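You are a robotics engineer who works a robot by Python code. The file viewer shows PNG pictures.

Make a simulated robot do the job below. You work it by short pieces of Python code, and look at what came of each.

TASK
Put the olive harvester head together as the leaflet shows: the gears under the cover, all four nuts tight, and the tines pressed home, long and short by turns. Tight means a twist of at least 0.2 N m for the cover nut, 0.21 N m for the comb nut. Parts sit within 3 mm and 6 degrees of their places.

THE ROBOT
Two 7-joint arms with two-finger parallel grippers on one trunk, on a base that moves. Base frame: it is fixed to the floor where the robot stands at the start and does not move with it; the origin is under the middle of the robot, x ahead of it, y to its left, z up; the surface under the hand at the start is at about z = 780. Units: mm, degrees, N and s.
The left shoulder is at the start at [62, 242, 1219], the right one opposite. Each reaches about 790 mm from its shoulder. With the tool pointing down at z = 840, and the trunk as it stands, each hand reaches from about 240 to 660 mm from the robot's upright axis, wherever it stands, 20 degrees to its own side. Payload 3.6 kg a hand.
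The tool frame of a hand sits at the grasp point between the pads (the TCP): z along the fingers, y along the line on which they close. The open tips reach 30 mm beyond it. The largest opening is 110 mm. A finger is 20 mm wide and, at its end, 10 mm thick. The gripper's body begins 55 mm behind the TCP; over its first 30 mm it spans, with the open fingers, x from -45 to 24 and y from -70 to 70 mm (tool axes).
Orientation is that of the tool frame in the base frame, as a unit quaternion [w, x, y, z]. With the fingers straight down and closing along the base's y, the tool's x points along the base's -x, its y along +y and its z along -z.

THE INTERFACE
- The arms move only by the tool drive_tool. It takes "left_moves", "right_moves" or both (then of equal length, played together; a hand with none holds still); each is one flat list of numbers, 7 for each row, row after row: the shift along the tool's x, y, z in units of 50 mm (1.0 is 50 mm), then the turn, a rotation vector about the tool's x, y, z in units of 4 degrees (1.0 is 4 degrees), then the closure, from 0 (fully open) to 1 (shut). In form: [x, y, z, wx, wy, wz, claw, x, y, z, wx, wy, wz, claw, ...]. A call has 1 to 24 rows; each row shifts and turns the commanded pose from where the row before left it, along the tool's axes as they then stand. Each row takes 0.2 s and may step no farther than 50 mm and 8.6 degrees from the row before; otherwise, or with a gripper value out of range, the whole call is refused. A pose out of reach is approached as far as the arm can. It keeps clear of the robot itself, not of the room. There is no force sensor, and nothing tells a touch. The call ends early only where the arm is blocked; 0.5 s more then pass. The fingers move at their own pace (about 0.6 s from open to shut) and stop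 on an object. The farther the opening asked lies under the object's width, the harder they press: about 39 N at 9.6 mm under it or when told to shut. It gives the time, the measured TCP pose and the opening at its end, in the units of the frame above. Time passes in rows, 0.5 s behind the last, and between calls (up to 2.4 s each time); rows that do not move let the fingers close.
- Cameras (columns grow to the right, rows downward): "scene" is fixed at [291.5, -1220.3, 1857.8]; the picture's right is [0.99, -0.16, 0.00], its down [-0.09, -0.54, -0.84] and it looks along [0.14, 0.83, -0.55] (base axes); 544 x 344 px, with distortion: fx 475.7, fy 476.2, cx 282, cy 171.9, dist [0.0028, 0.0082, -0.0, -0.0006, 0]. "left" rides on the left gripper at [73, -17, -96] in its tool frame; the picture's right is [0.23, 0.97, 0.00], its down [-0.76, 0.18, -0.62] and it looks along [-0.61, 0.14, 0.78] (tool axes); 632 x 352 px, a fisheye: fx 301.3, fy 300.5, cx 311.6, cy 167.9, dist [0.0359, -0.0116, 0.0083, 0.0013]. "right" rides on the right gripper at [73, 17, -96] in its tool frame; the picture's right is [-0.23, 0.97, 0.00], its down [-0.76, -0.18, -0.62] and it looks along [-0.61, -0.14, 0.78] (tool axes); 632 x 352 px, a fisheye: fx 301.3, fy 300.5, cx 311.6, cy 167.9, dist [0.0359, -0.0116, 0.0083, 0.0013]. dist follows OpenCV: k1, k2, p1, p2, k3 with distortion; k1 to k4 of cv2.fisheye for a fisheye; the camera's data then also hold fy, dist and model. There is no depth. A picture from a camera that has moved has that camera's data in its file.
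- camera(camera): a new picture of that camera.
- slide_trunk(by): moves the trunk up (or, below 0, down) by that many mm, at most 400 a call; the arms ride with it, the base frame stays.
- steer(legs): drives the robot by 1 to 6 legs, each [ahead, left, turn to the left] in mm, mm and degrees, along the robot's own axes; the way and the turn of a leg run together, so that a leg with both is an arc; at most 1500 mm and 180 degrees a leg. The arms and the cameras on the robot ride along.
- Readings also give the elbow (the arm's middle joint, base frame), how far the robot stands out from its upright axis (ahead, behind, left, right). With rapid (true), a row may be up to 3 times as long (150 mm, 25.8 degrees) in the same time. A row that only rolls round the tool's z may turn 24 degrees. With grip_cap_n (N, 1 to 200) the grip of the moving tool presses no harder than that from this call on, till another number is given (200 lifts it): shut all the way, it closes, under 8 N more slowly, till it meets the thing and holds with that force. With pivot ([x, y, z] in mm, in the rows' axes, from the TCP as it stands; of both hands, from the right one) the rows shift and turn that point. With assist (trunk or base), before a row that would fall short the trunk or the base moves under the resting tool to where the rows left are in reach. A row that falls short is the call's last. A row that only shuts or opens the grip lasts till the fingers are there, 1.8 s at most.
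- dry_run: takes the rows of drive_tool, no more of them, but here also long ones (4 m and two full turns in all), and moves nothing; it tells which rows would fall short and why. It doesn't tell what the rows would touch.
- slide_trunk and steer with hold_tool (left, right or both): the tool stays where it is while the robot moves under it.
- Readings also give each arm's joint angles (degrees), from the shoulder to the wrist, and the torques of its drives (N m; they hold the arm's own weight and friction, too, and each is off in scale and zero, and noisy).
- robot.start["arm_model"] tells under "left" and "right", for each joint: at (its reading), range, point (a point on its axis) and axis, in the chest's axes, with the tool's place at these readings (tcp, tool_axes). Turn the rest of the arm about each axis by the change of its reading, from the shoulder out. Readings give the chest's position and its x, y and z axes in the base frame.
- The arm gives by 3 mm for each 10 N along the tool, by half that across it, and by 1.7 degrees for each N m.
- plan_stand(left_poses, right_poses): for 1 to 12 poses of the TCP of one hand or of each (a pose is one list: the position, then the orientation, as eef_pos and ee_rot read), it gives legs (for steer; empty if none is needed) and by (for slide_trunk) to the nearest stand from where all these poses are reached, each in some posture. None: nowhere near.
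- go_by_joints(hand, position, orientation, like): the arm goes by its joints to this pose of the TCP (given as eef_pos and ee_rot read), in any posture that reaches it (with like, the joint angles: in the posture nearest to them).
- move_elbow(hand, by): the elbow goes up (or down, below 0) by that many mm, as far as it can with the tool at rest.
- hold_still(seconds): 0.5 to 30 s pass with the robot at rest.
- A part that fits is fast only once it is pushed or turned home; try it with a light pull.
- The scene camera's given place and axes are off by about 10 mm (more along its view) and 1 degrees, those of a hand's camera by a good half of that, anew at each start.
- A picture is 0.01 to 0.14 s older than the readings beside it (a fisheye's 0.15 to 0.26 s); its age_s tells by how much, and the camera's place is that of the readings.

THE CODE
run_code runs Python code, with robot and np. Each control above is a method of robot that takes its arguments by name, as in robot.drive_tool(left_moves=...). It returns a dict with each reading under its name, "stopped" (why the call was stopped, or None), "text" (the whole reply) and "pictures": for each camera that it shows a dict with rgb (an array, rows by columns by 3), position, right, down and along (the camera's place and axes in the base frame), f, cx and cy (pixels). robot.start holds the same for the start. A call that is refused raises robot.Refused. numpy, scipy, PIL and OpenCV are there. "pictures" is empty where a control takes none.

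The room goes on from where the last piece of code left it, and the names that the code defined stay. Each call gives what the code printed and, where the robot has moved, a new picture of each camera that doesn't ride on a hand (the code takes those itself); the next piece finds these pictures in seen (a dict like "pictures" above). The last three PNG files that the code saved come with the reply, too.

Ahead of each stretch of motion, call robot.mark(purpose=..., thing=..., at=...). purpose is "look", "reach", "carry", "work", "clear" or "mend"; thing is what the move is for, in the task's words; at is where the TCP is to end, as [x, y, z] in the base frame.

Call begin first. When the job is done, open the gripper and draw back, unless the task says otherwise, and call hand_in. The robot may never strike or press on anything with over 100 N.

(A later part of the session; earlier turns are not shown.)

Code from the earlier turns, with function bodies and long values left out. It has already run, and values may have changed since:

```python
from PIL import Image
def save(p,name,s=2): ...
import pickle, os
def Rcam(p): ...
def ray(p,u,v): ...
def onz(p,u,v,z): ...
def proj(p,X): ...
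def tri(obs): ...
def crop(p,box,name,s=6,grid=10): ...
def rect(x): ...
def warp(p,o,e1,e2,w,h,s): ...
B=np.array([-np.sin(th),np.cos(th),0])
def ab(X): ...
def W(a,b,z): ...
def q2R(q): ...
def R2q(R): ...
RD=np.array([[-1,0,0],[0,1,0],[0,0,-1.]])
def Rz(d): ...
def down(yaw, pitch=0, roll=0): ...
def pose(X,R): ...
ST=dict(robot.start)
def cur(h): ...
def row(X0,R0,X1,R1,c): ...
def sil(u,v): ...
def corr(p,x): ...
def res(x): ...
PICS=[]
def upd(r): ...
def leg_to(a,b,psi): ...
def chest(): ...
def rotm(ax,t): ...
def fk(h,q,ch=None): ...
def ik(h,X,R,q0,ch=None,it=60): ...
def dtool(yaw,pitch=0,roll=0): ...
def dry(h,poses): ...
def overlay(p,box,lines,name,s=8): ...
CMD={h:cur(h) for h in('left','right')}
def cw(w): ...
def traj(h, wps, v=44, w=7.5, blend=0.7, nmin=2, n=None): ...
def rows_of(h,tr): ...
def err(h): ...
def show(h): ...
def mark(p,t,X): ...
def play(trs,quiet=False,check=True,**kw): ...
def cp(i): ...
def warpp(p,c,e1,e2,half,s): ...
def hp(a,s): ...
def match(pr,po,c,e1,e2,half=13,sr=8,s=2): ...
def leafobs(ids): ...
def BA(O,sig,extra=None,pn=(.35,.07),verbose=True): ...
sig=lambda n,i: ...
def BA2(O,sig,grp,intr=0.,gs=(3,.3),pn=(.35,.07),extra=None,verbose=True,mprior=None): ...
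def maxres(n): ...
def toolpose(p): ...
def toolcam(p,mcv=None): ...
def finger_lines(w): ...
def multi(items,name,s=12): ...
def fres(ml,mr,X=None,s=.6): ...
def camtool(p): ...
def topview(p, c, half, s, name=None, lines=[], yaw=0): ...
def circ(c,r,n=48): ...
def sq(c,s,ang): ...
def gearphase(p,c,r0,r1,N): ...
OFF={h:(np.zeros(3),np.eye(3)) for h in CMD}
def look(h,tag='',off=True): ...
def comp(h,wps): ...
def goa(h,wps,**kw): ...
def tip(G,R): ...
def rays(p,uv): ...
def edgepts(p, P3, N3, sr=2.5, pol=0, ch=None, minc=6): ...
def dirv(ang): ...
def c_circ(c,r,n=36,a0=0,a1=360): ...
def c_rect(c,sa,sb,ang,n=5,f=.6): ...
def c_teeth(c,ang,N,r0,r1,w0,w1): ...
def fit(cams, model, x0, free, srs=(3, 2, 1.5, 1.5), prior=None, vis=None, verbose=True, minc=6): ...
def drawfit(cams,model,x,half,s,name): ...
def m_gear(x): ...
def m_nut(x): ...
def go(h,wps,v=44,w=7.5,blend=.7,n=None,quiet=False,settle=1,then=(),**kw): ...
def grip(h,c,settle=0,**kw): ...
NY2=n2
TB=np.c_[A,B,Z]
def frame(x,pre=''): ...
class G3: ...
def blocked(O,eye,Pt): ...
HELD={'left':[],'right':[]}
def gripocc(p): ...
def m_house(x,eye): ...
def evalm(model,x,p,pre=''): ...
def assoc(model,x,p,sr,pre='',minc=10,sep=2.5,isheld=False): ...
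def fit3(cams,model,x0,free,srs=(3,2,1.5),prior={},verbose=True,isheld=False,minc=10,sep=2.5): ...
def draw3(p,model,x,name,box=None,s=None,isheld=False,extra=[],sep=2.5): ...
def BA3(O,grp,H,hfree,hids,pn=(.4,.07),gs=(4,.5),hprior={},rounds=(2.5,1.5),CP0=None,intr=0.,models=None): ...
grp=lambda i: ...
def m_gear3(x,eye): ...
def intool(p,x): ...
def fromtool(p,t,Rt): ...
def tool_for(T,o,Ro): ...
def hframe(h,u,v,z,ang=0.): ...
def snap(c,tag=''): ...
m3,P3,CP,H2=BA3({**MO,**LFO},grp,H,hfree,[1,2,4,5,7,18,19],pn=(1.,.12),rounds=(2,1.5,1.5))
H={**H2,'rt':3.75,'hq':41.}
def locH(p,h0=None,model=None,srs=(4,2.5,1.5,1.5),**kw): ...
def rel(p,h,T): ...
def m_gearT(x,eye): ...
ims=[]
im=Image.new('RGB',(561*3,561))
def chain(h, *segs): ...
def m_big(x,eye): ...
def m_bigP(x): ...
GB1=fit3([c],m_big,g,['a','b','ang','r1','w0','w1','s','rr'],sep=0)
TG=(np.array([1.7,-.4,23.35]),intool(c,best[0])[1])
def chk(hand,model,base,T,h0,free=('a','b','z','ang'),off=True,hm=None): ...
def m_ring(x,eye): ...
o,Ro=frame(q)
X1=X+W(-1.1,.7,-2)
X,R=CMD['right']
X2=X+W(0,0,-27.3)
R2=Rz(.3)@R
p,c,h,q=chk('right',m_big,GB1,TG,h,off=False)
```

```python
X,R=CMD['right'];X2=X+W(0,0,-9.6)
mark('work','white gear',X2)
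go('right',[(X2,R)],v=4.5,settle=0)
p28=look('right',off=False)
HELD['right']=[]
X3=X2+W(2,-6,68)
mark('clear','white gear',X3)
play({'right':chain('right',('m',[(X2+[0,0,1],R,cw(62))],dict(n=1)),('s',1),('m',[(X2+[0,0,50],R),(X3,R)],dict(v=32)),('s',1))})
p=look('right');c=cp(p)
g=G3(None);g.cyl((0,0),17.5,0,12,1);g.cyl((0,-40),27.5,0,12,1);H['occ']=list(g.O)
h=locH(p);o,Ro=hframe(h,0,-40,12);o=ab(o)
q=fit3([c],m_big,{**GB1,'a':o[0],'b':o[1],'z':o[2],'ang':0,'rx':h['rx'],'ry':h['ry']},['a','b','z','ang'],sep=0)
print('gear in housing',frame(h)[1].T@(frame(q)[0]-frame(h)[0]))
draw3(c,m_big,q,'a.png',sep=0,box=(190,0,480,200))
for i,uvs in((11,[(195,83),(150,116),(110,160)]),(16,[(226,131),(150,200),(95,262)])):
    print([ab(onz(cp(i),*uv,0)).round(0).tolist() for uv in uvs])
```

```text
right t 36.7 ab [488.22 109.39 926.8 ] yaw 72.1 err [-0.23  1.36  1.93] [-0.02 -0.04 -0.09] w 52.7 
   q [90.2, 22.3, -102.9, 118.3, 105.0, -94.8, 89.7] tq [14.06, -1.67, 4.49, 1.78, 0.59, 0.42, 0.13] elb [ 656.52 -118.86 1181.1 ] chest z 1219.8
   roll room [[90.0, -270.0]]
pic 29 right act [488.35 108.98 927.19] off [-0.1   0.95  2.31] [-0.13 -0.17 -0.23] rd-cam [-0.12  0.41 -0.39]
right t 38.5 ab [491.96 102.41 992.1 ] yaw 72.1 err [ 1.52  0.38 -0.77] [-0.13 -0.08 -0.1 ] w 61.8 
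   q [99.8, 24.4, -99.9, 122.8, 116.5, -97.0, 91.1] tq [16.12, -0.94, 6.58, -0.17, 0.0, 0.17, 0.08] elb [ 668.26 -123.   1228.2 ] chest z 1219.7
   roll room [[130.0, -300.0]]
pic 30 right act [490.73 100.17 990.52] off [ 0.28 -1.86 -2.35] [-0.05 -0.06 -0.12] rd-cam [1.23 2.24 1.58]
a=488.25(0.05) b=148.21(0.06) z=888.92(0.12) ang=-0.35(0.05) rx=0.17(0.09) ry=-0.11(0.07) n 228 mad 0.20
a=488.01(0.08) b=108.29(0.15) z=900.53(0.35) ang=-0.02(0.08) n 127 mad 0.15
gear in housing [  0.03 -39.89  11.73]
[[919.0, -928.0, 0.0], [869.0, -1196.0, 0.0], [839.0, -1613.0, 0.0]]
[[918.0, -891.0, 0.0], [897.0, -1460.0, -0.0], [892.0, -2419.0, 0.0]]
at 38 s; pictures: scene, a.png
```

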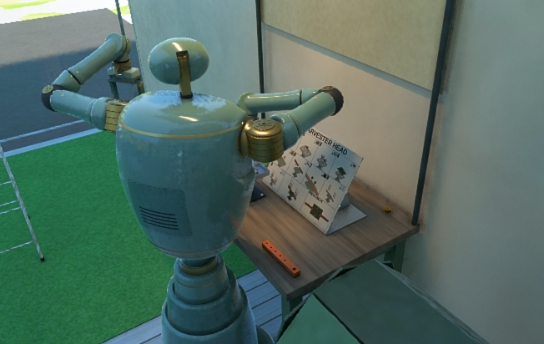

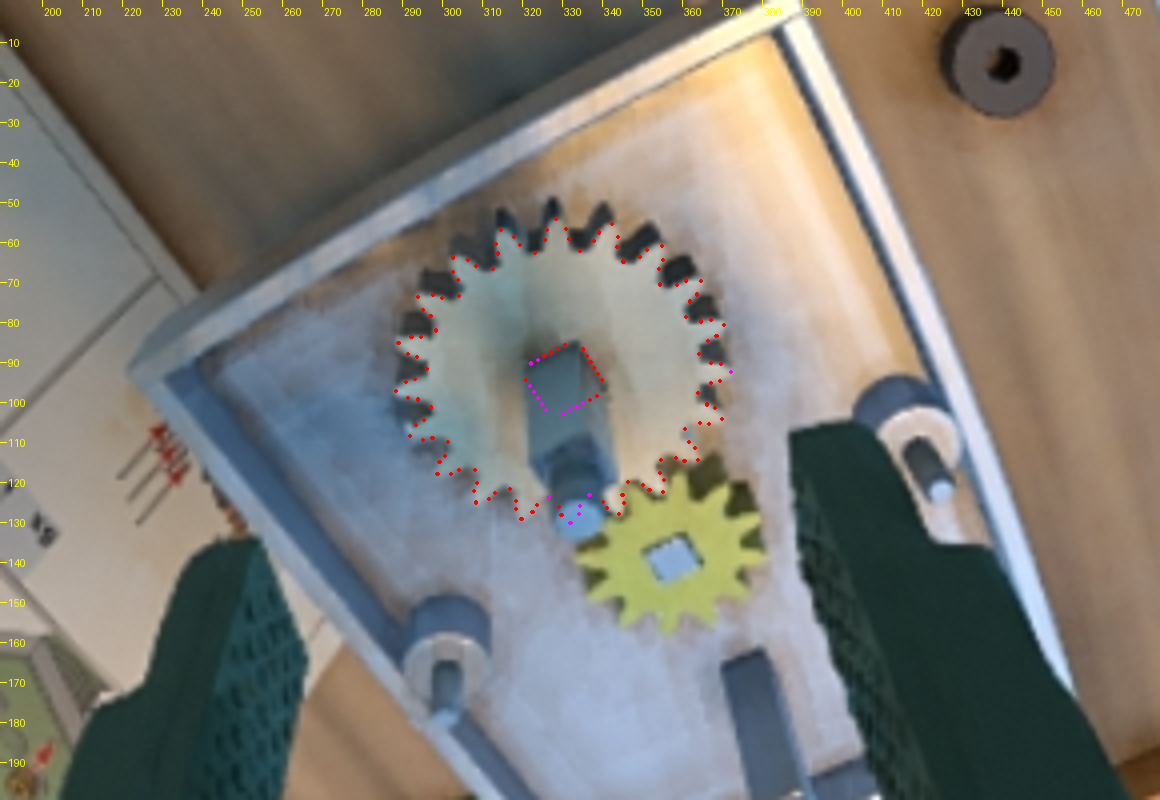

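```python
def wl(a,z=0): return [W(a,b,z) for b in np.linspace(-1500,-400,30)]
overlay(cp(16),(90,100,290,260),[(wl(900),'red'),(wl(920),'yellow'),(wl(940),'cyan')],'a.png',6)
overlay(cp(6),(90,20,290,150),[(wl(900),'red'),(wl(920),'yellow'),(wl(940),'cyan')],'b.png',6)
overlay(cp(5),(20,40,200,130),[(wl(900),'red'),(wl(920),'yellow'),(wl(940),'cyan')],'c.png',7)
```

```text
at 38 s; pictures: a.png, b.png, c.png
```

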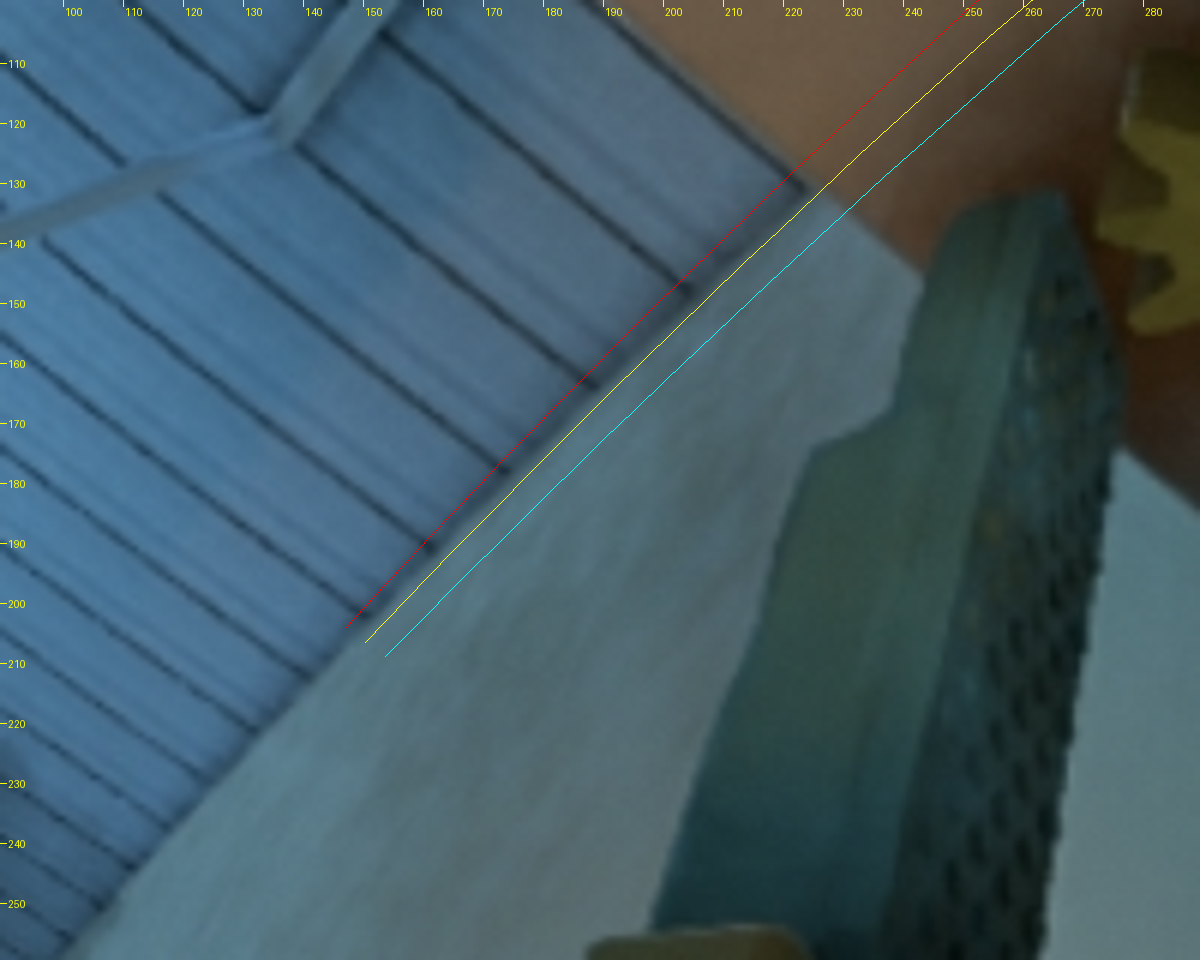

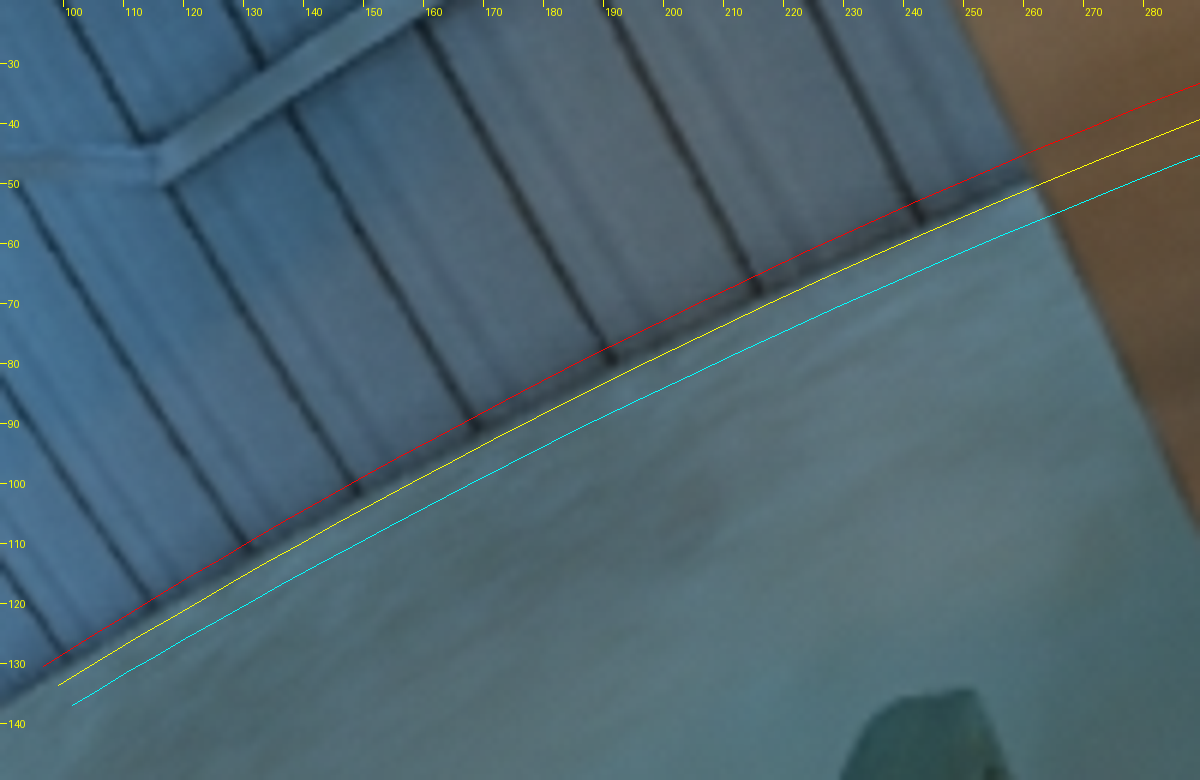

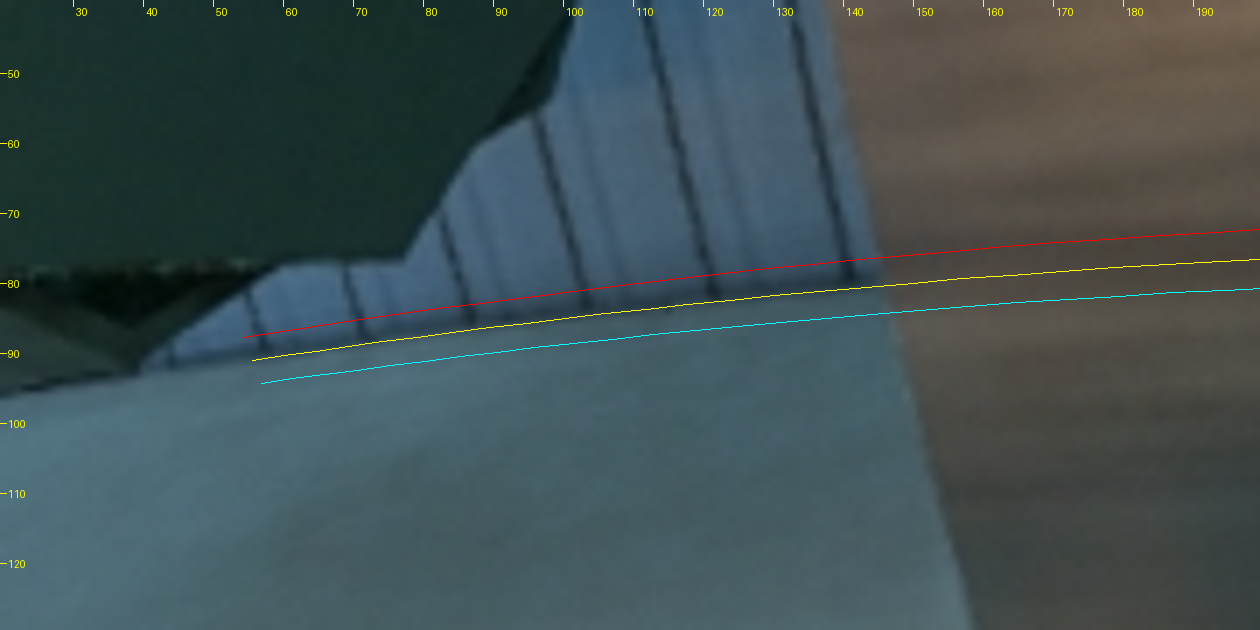

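```python
def armclear(h):
    x,r,pts,axs=fk(h,ST[h+'_joint angles']);E=np.array(ST[h+'_elbow']);Wc=pts[5]+cur(h)[0]-x;out=[]
    for cb in(-231,187):
        C=np.array([W(589+147*t,cb,785+260*t) for t in np.linspace(0,1,20)]+[W(736,b,1045) for b in np.linspace(-231,187,30)])
        t=np.clip((C-E)@(Wc-E)/((Wc-E)@(Wc-E)),0,1);out.append(np.linalg.norm(C-E-t[:,None]*(Wc-E),axis=1).min())
    print('forearm axis to leaflet edge %.0f'%min(out),'wrist',ab(Wc))
OFF['right']=(W(0,0,-1),np.eye(3))
X1=W(825,-285,858)
mark('reach','cover nut',X1)
goa('right',[(W(570,-20,1005),dtool(48)),(W(600,-170,960),dtool(20)),(W(640,-332,935),dtool(2),cw(48)),(W(770,-335,895),dtool(0),cw(42)),(X1,dtool(0),cw(42),30)],v=46,w=8,settle=2)
p=look('right');c=cp(p);armclear('right')
NY=fit([c],m_nut,NY2,['a','b','r','rh'],srs=(5,3,2,1.5));save(p,'r.png')
```

```text
right t 42.8 ab [ 823.12 -283.57  860.3 ] yaw -0.3 err [-1.88  1.43  1.3 ] [-0.27 -0.18 -0.26] w 43.0 
   q [97.3, 78.2, -123.2, 81.6, 113.7, -67.7, 56.1] tq [11.55, -0.36, 5.97, -0.67, -0.04, 0.2, 0.17] elb [ 610.69 -407.76 1202.8 ] chest z 1220.0
   roll room [[120.0, -230.0]]
pic 31 right act [ 824.38 -284.6   859.62] off [-0.62  0.4   0.62] [-0.21 -0.2  -0.18] rd-cam [-1.27  1.02  0.68]
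forearm axis to leaflet edge 94 wrist [ 822.73 -282.86 1050.26]
{'a': 855.43, 'b': -260.6, 'r': 12.36, 'rh': 3.06} n 37 mad px 0.17
at 43 s; pictures: scene, r.png
```

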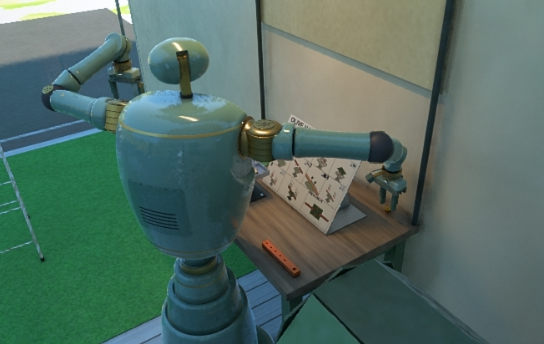

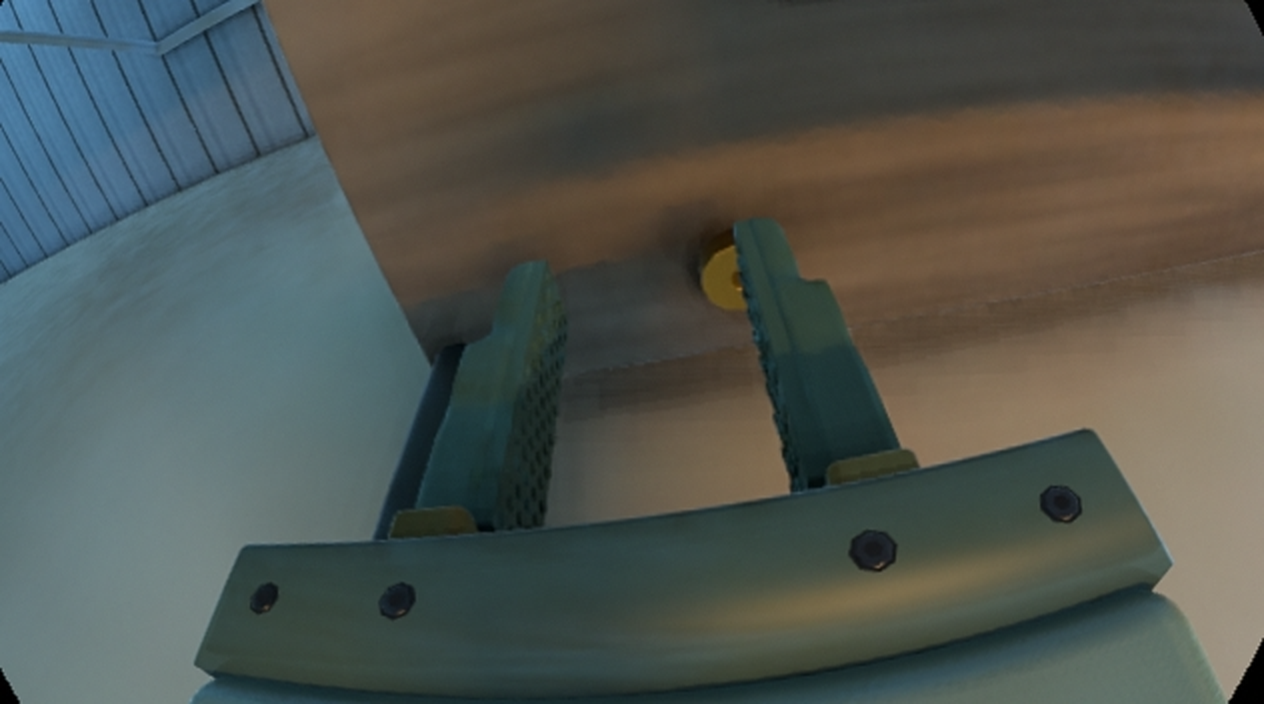

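```python
Rn=dtool(0);Nc=W(NY['a'],NY['b'],792);X1=Nc-Rn@np.array([0,-.4,17.7])
q,e=ik('right',X1,Rn,ST['right_joint angles']);x_,r_,pts,_=fk('right',q);E,Wc=pts[3],pts[5]
C=np.array([W(589+147*t,-231,785+260*t) for t in np.linspace(0,1,20)]+[W(736,b,1045) for b in np.linspace(-231,187,30)])
t=np.clip((C-E)@(Wc-E)/((Wc-E)@(Wc-E)),0,1);dmin=np.linalg.norm(C-E-t[:,None]*(Wc-E),axis=1).min();print(dmin,q)
assert dmin>62
mark('reach','cover nut',X1)
goa('right',[(X1+W(-5,0,22),Rn,cw(38)),(X1,Rn,cw(36),12)],v=22,blend=.4,settle=1)
p=look('right');c=cp(p);armclear('right')
def m_nut3(x,eye):
    g=G3(eye);n=int(x.get('n',0));g.ring([0,0,0],x['rh'],16)
    g.ring([0,0,0],x['r'],36);g.ring([0,0,-x['th']],x['r'],36);g.sil((0,0),x['r'],-x['th'],0,5);g.cyl((0,0),x['r'],-x['th'],0)
    return g
NB=dict(r=12.4,rh=3.05,th=15.5,ang=0.)
q=fit3([c],m_nut3,{**NB,'a':NY['a'],'b':NY['b'],'z':792.},['a','b','r','rh','th'],sep=0,srs=(4,2.5,1.5),minc=6);print(intool(c,q)[0]);draw3(c,m_nut3,q,'a.png',sep=0)
```

```text
77.3954606990195 [  87.43   64.87 -123.86   64.45  122.92  -58.95   45.71]
right t 44.4 ab [ 855.7  -261.28  810.6 ] yaw 0.2 err [-0.35 -0.67  1.52] [-0.09  0.36  0.04] w 36.8 
   q [85.7, 65.3, -120.7, 64.0, 122.5, -60.8, 45.6] tq [14.85, 2.11, 4.46, -1.5, -0.02, 0.22, 0.15] elb [ 644.4  -348.51 1174.8 ] chest z 1219.9
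   roll room [[130.0, -220.0]]
pic 32 right act [ 855.58 -261.99  809.42] off [-0.47 -1.39  0.34] [-0.22  0.26  0.16] rd-cam [0.12 0.72 1.18]
forearm axis to leaflet edge 78 wrist [ 857.42 -261.48 1000.55]
a=853.67(0.05) b=-260.37(0.03) r=11.99(0.03) rh=3.10(0.04) th=9.98(0.26) n 76 mad 0.17
[ 1.76  1.64 17.43]
at 44 s; pictures: scene, a.png
```

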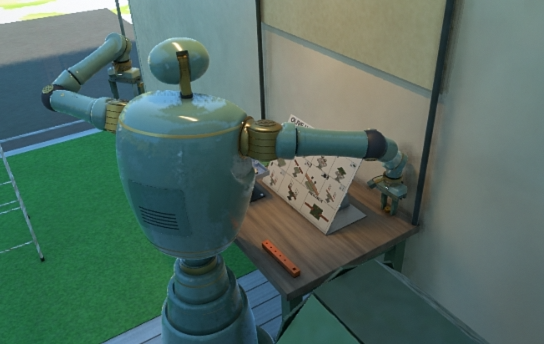

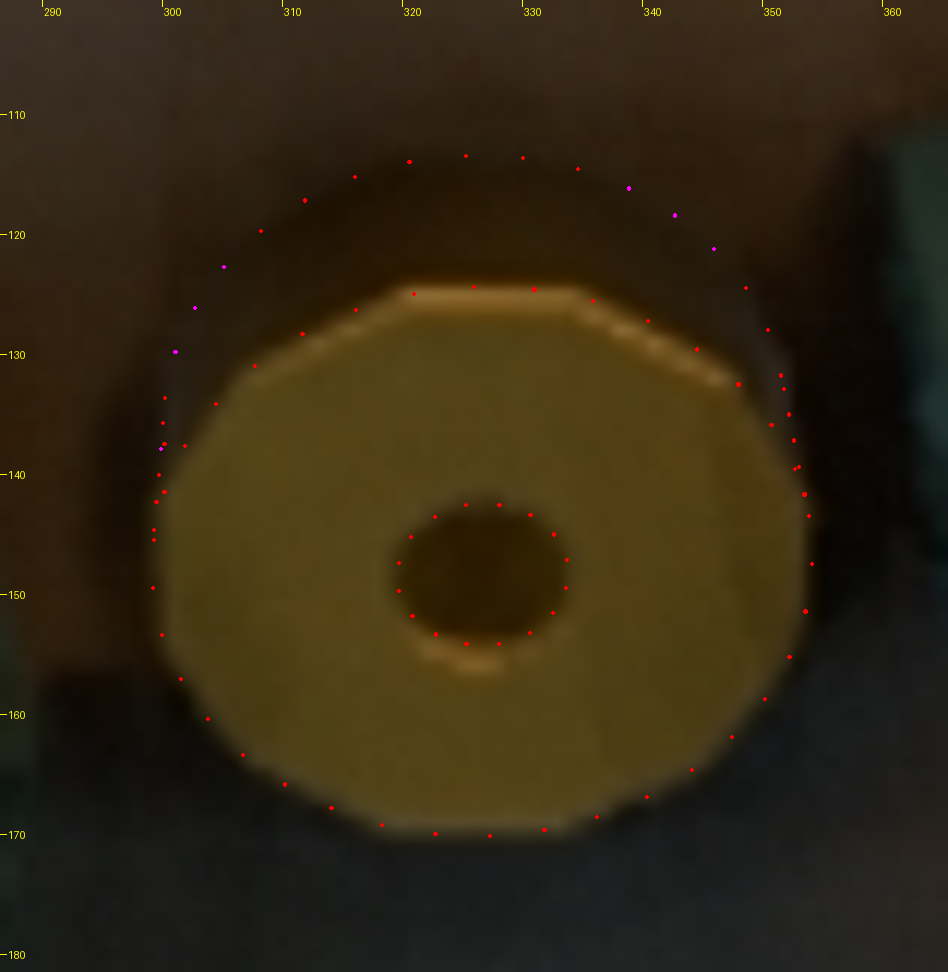

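```python
def m_nutP(x,eye):
    g=G3(eye);n=12;r=x['r'];hs=r*np.tan(np.pi/n);ch=x.get('ch',.0)
    g.ring([0,0,0],x['rh'],16)
    V=[]
    for k in range(n):
        t=2*np.pi*k/n;e=np.array([np.cos(t),np.sin(t),0]);s=np.array([-np.sin(t),np.cos(t),0])
        front=(eye-e*r)@e>0
        g.seg(e*r-s*hs-[0,0,ch],e*r+s*hs-[0,0,ch],3,.55)
        if front: g.seg(e*r-s*hs-[0,0,x['th']],e*r+s*hs-[0,0,x['th']],3,.55)
        e2=np.array([np.cos(t+2*np.pi/n),np.sin(t+2*np.pi/n),0])
        if front!=((eye-e2*r)@e2>0): g.seg(e*r+s*hs,e*r+s*hs-[0,0,x['th']],4,.7)
    return g
for i in(32,16,11,31):
    for z in (792.,):
        c_=cp(i);x0=fit([c_],m_nut,{**NY,'z':z},['a','b','r','rh'],srs=(5,3,2),verbose=False)
        q=fit3([c_],m_nutP,{**x0,'ang':-14.,'th':12.},['a','b','ang','r','rh','th'],sep=0,srs=(3,2,1.5),minc=5);print(i,ab(np.array(c_['position'])))
        draw3(c_,m_nutP,q,f'n{i}.png',sep=0,s=9)
ims=[Image.open(f'n{i}.png') for i in(32,16,11)];im=Image.new('RGB',(sum(i.width for i in ims),max(i.height for i in ims)));x_=0
for i in ims: im.paste(i.point(lambda v:min(255,int(255*(v/255)**.6))),(x_,0));x_+=i.width
for i in(32,16,11,31):os.remove(f'n{i}.png')
im.save('a.png')
```

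```text
a=853.68(0.04) b=-260.38(0.03) ang=-13.04(1.10) r=11.84(0.03) rh=3.11(0.04) th=10.03(0.20) n 72 mad 0.13
32 [ 781.62 -249.23  901.1 ]
a=856.20(0.10) b=-261.40(0.07) ang=-14.95(2.37) r=12.20(0.07) rh=3.01(0.07) th=13.57(0.20) n 52 mad 0.25
16 [ 723.57 -301.97  901.9 ]
Traceback (most recent call last):
  File "code54", line 17, in <module>
    q=fit3([c_],m_nutP,{**x0,'ang':-14.,'th':12.},['a','b','ang','r','rh','th'],sep=0,srs=(3,2,1.5),minc=5);print(i,ab(np.array(c_['position'])))
  File "code31", line 85, in fit3
    o=least_squares(res,[x.get(k,0.) for k in free],loss='cauchy',x_scale='jac');x.update(zip(free,map(float,o.x)))
  File "code31", line 83, in res
    r=[((proj(p,evalm(model,y,p)[0][m[0]])-m[1])*m[2]).sum(1)/.3 for p,m in zip(cams,M) if m[0].any()]
                ~~~~~~~~~~~~~~~~~~~^^^^^^
IndexError: boolean index did not match indexed array along axis 0; size of axis is 75 but size of corresponding boolean axis is 78
at 44 s; pictures: n32.png, n16.png
```

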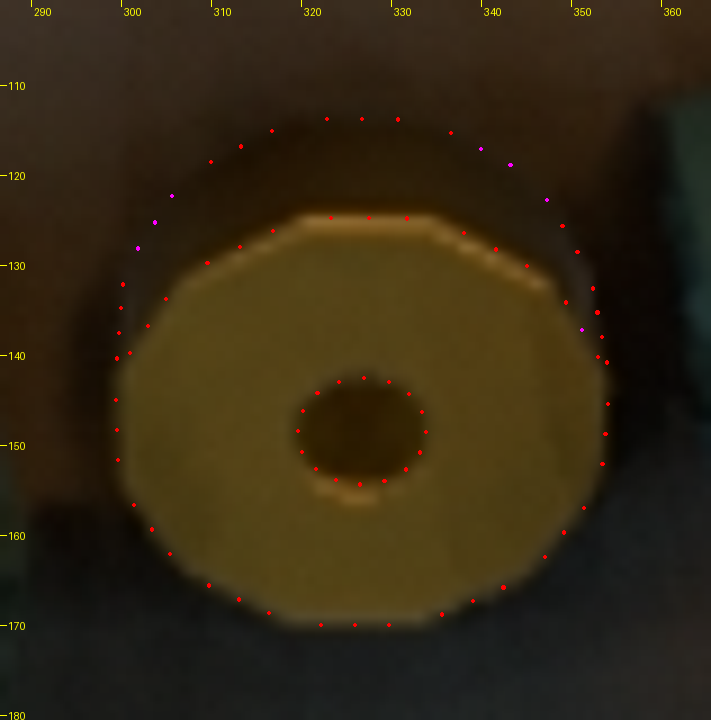

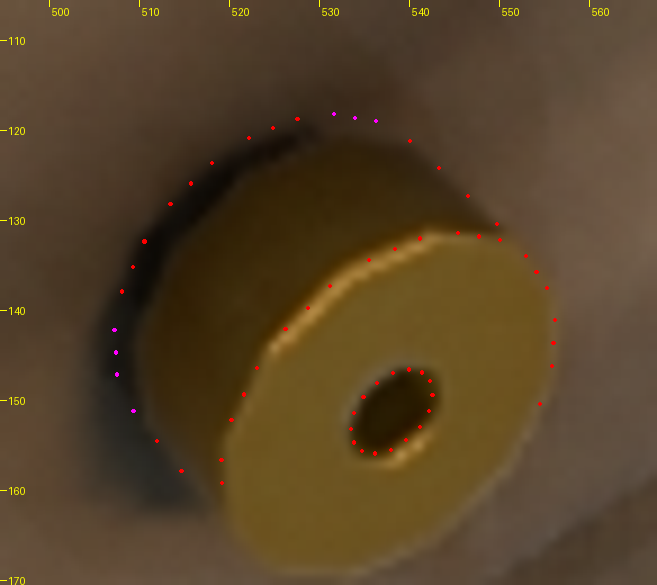

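```python
X,R=CMD['right'];X1=X+W(-.9,1.9,0)
mark('reach','cover nut',X1)
play({'right':chain('right',('m',[(X1,R,cw(28))],dict(n=2)),('s',1),('g',1.))})
p=look('right',off=False);c=cp(p)
NB=dict(r=11.9,rh=3.1,th=10.2,ang=0.)
q=fit3([c],m_nut3,{**NB,**fromtool(c,np.array([.5,-.4,18.5]),RD.T@TB)},['a','b','z'],sep=0,srs=(4,2.5,1.5),minc=6,isheld=True);print(intool(c,q)[0]);draw3(c,m_nut3,q,'a.png',sep=0)
```

```text
right t 45.4 ab [ 854.13 -258.92  810.1 ] yaw 0.3 err [-1.01 -0.21  1.02] [0.19 0.06 0.15] w 22.5 
   q [85.7, 65.5, -120.6, 64.5, 122.2, -60.2, 45.8] tq [14.26, 0.6, 5.25, -1.46, 0.16, 0.23, 0.18] elb [ 641.71 -351.02 1174.7 ] chest z 1219.6
   roll room [[130.0, -220.0]]
pic 33 right act [ 854.18 -260.9   809.79] off [-0.97 -2.2   0.71] [0.15 0.04 0.15] rd-cam [-0.04  1.99  0.31]
a=852.25(0.25) b=-260.70(0.07) z=795.42(0.37) n 44 mad 0.16
[ 1.86  0.13 14.38]
at 45 s; pictures: scene, a.png
```

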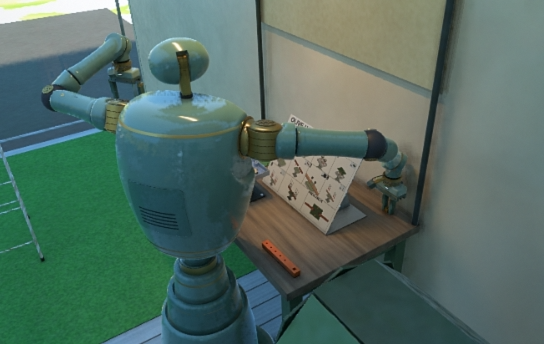

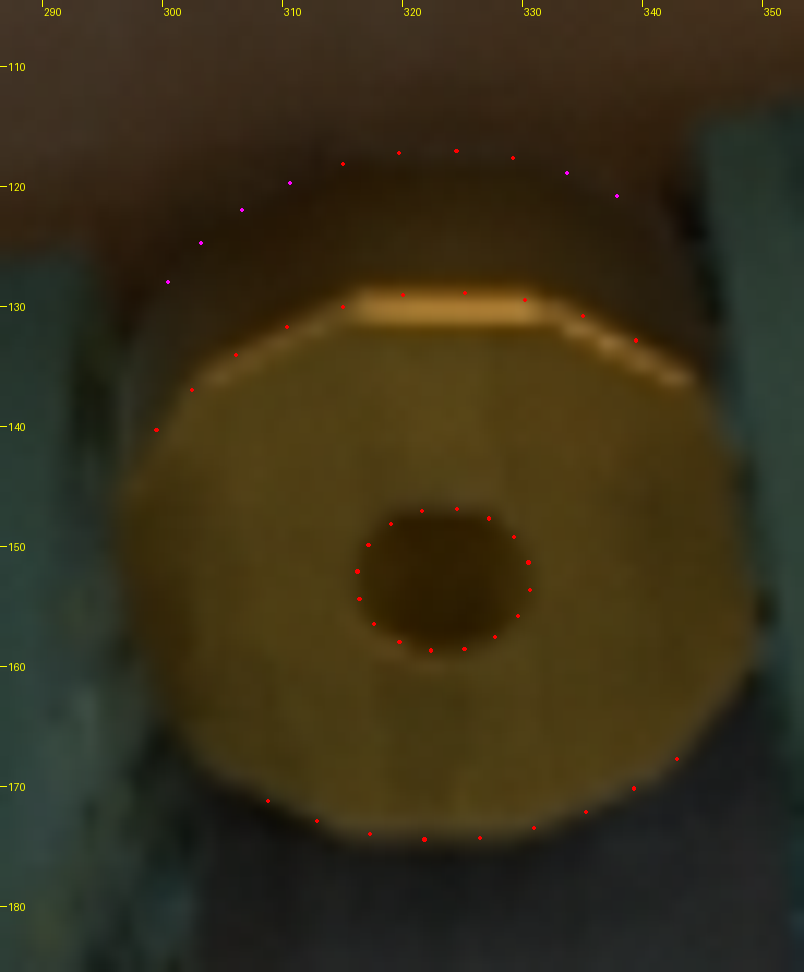

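```python
g=G3(None);g.cyl((-.4,-.4),12.4,17.9,30,1.5);HELD['right']=g.O
X,R=CMD['right'];X1=W(572,-60,1015)
mark('carry','cover nut',X1)
go('right',[(X+W(-8,-3,30),R),(W(765,-335,895),dtool(0)),(W(640,-332,935),dtool(5)),(W(605,-170,955),dtool(22)),(X1,dtool(35))],v=46,w=8,settle=1)
pN=look('right');save(pN,'r.png')
lg=leg_to(158,200,-27);print(lg)
mark('reach','white gear',W(675,439,1150))
r=upd(robot.steer(legs=[lg]));print(r['text'])
for h in CMD: CMD[h]=cur(h);OFF[h]=(np.zeros(3),np.eye(3))
print(ab(np.r_[ST['robot x, y, heading'][:2],0]))
```

```text
right t 48.9 ab [ 571.06  -60.9  1016.4 ] yaw 35.0 err [-0.94 -0.9   1.4 ] [-0.11 -0.01 -0.01] w 22.5 
   q [107.4, 63.2, -104.6, 140.8, 120.0, -100.2, 108.3] tq [11.95, -1.52, 5.71, 0.11, 0.01, 0.14, 0.15] elb [ 652.23 -337.35 1241.2 ] chest z 1221.4
   roll room [[70.0, -320.0]]
pic 34 right act [ 570.83  -61.56 1015.46] off [-1.17 -1.56  0.46] [-0.21 -0.12 -0.14] rd-cam [0.23 0.66 0.94]
[3.4124757563894903, 263.3577011967046, -62.4]
t: 52.0
left_eef_pos: [436.1, 676.1, 1149.8]
left_ee_rot: [0.0, 0.022, 1.0, 0.0]
left_grip_width: 110.0
left_joint angles: [73.4, 85.8, -41.7, 114.1, 160.8, -149.8, 91.1]
left_joint torques: [6.24, 5.09, 6.43, -0.58, -0.07, -0.05, -0.19]
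left_elbow: [196.8, 790.5, 1224.2]
right_eef_pos: [371.6, -6.2, 1015.8]
right_ee_rot: [0.0, 0.025, 1.0, -0.002]
right_grip_width: 22.5
right_joint angles: [107.4, 63.3, -104.7, 140.8, 120.0, -100.3, 108.3]
right_joint torques: [12.63, -2.25, 6.09, -0.54, 0.07, 0.2, 0.09]
right_elbow: [266.4, -272.2, 1240.9]
trunk travel left (down, up): [-334.0, 429.0]
robot x, y, heading: [59.5, 245.2, -2.6]
stands out: [401.0, 327.0, 616.0, 573.0]
chest position: [105.6, 242.0, 1220.2]
chest axes: [[0.9919, -0.0437, -0.119], [0.044, 0.999, 0.0002], [0.1189, -0.0054, 0.9929]]
[155.83 198.45   0.  ]
at 52 s; pictures: scene, r.png
```

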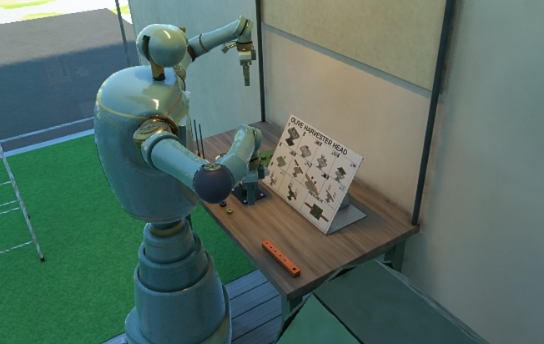

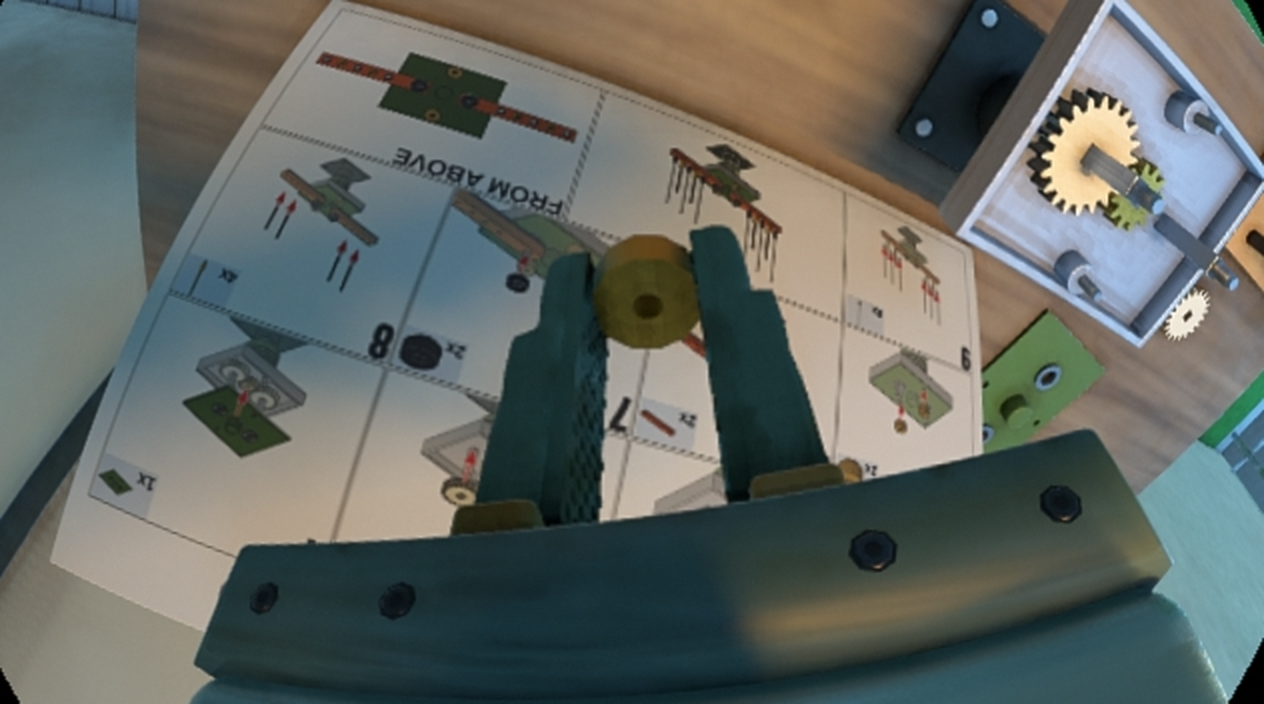

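```python
pl=look('left');pr=look('right');save(pl,'l.png');save(pr,'r.png')
o_=W(736,186,1048);c=cp(34)
im=warp(c,o_+B*15+(W(589,186,790)-o_)/297*110-B*110,-B,(W(589,186,790)-o_)/297,340,200,4.4);Image.fromarray(im).save('a.png')
```

```text
pic 35 left act [ 676.35  434.66 1150.51] off [-0.86  0.28  0.71] [ 0.12 -0.04 -0.14] rd-cam [ 0.86 -0.28 -0.71]
pic 36 right act [ 335.62 -161.17 1015.61] off [ 0.05 -1.43 -0.19] [ 0.01  0.06 -0.03] rd-cam [-0.05  1.43  0.19]
at 52 s; pictures: l.png, r.png, a.png
```

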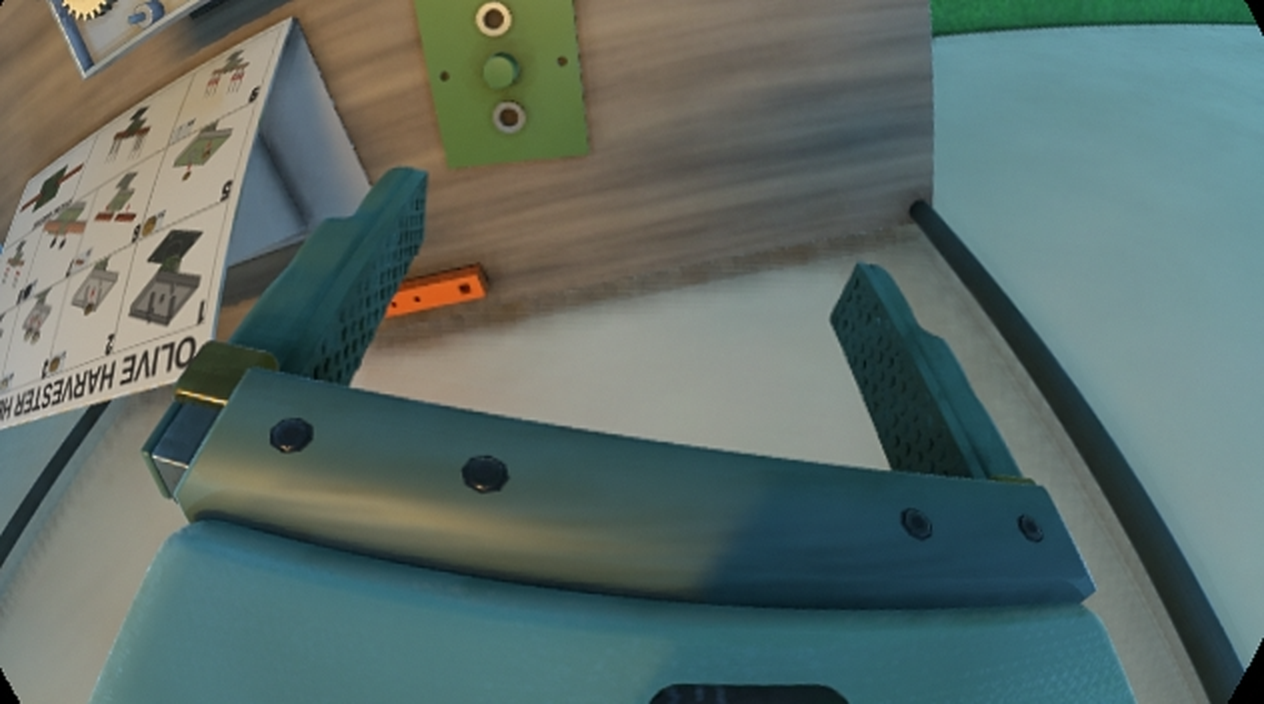

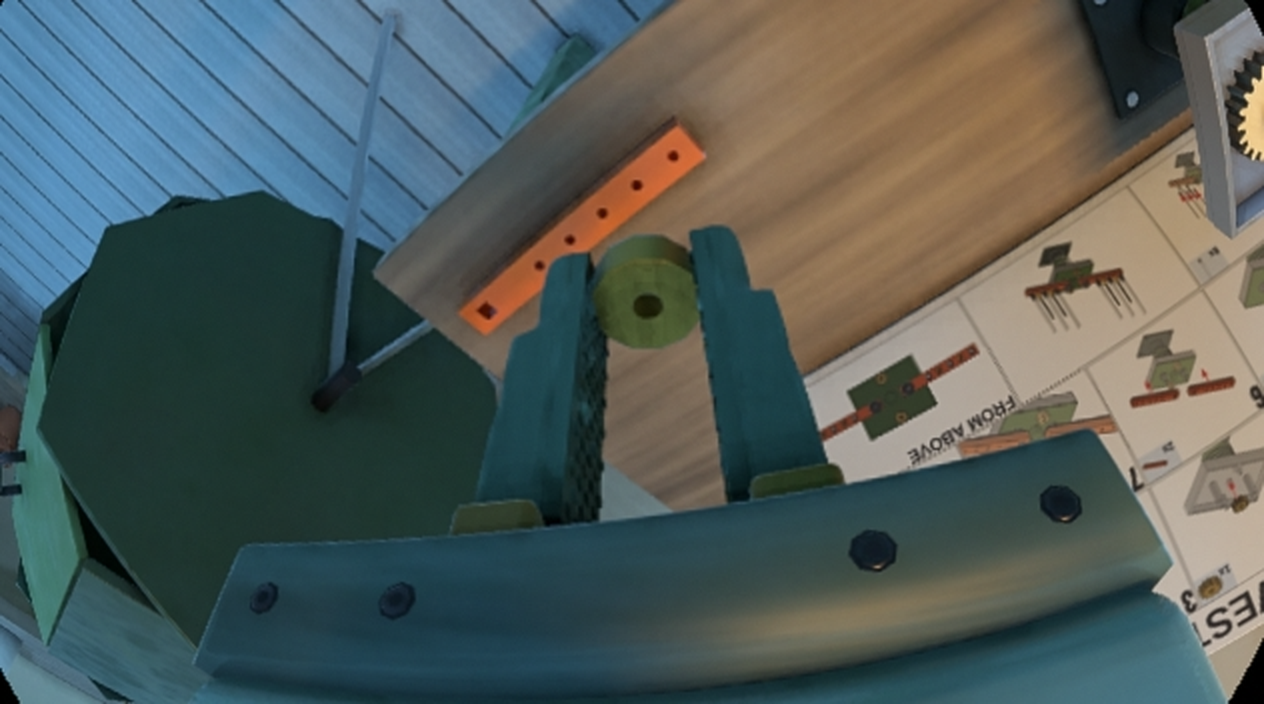

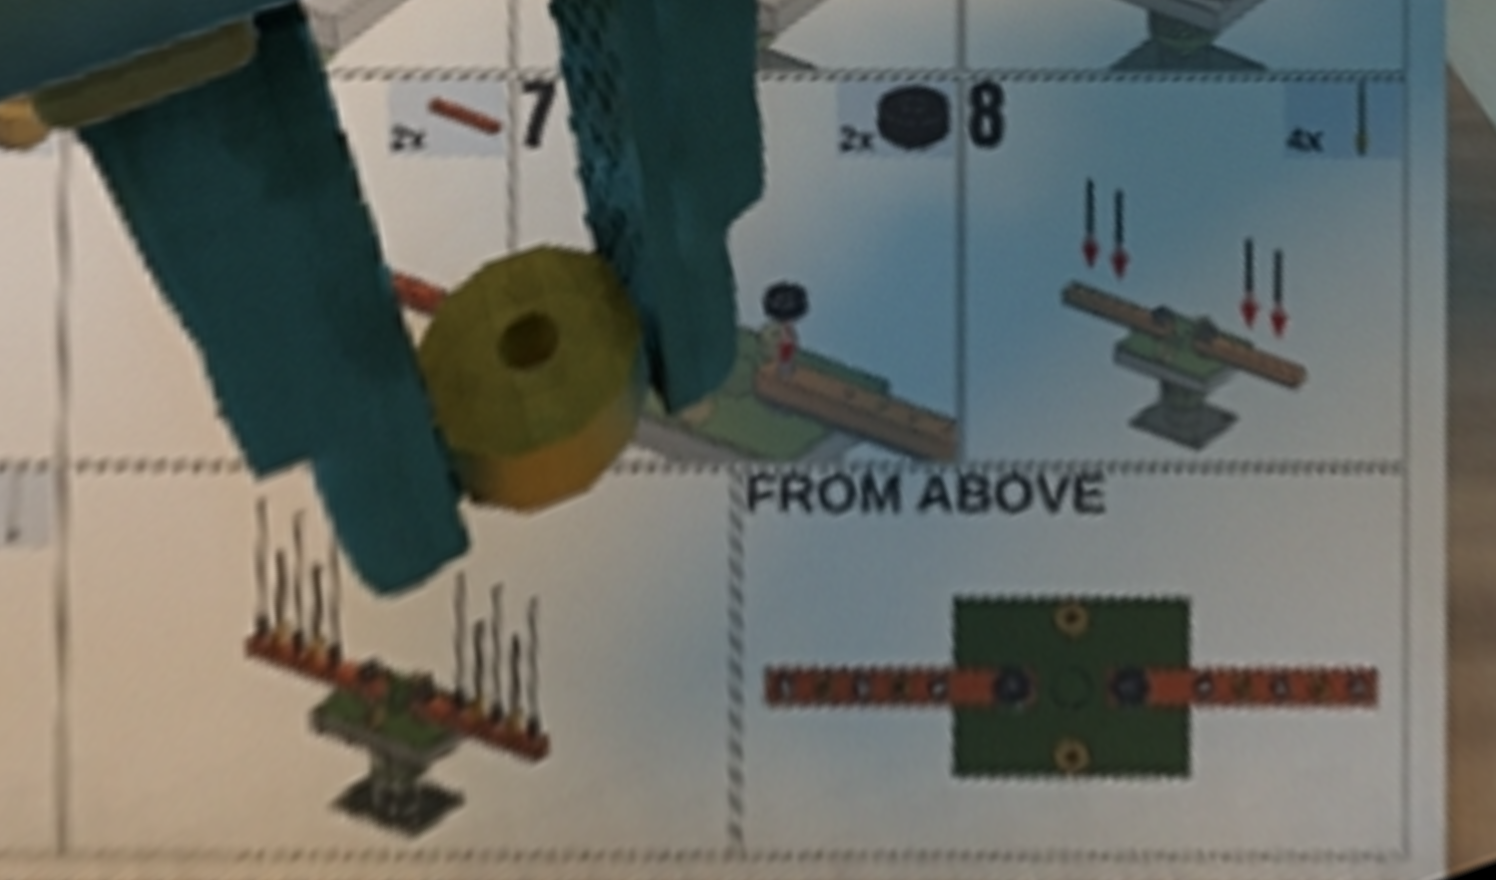

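```python
c3=cp(7);c4=CP[4];c18=cp(18)
crop(PICS[4],(450,25,632,210),'a.png',6);crop(PICS[7],(105,25,305,215),'b.png',6)
for nm,u3,u4 in (('F0 tip',(133,107),(578,120)),('B0 tip',(114,137),(548.5,157)),('F0 col',(188,55),(502.5,62)),('B0 col',(169,78),(483,91)),('F4 tip',(271.3,179),(609,150))):
    X,e=tri([(c3,*u3),(c4,*u4)]);print(nm,ab(X),e)
tc=toolcam(PICS[35])
for uv in[(126,184),(522,243),(87,248),(546,298)]:
    d=ray(tc,*uv);o=np.array(tc['position']);print([np.round(o+d*(xx-o[0])/d[0],1).tolist() for xx in(20,24)])
```

```text
F0 tip [383.76 424.95 986.9 ] [0.15, 0.15]
B0 tip [438.59 424.78 986.65] [0.35, 0.35]
F0 col [383.51 424.84 809.31] [0.31, 0.31]
B0 col [439.48 424.16 807.8 ] [0.1, 0.1]
F4 tip [384.6  627.17 926.49] [0.24, 0.24]
[[20.0, -55.3, -52.1], [24.0, -52.7, -55.8]]
[[20.0, 58.6, -51.9], [24.0, 52.3, -55.7]]
[[20.0, -55.6, -71.6], [24.0, -52.9, -73.8]]
[[20.0, 57.0, -72.4], [24.0, 50.9, -74.5]]
at 52 s; pictures: a.png, b.png
```

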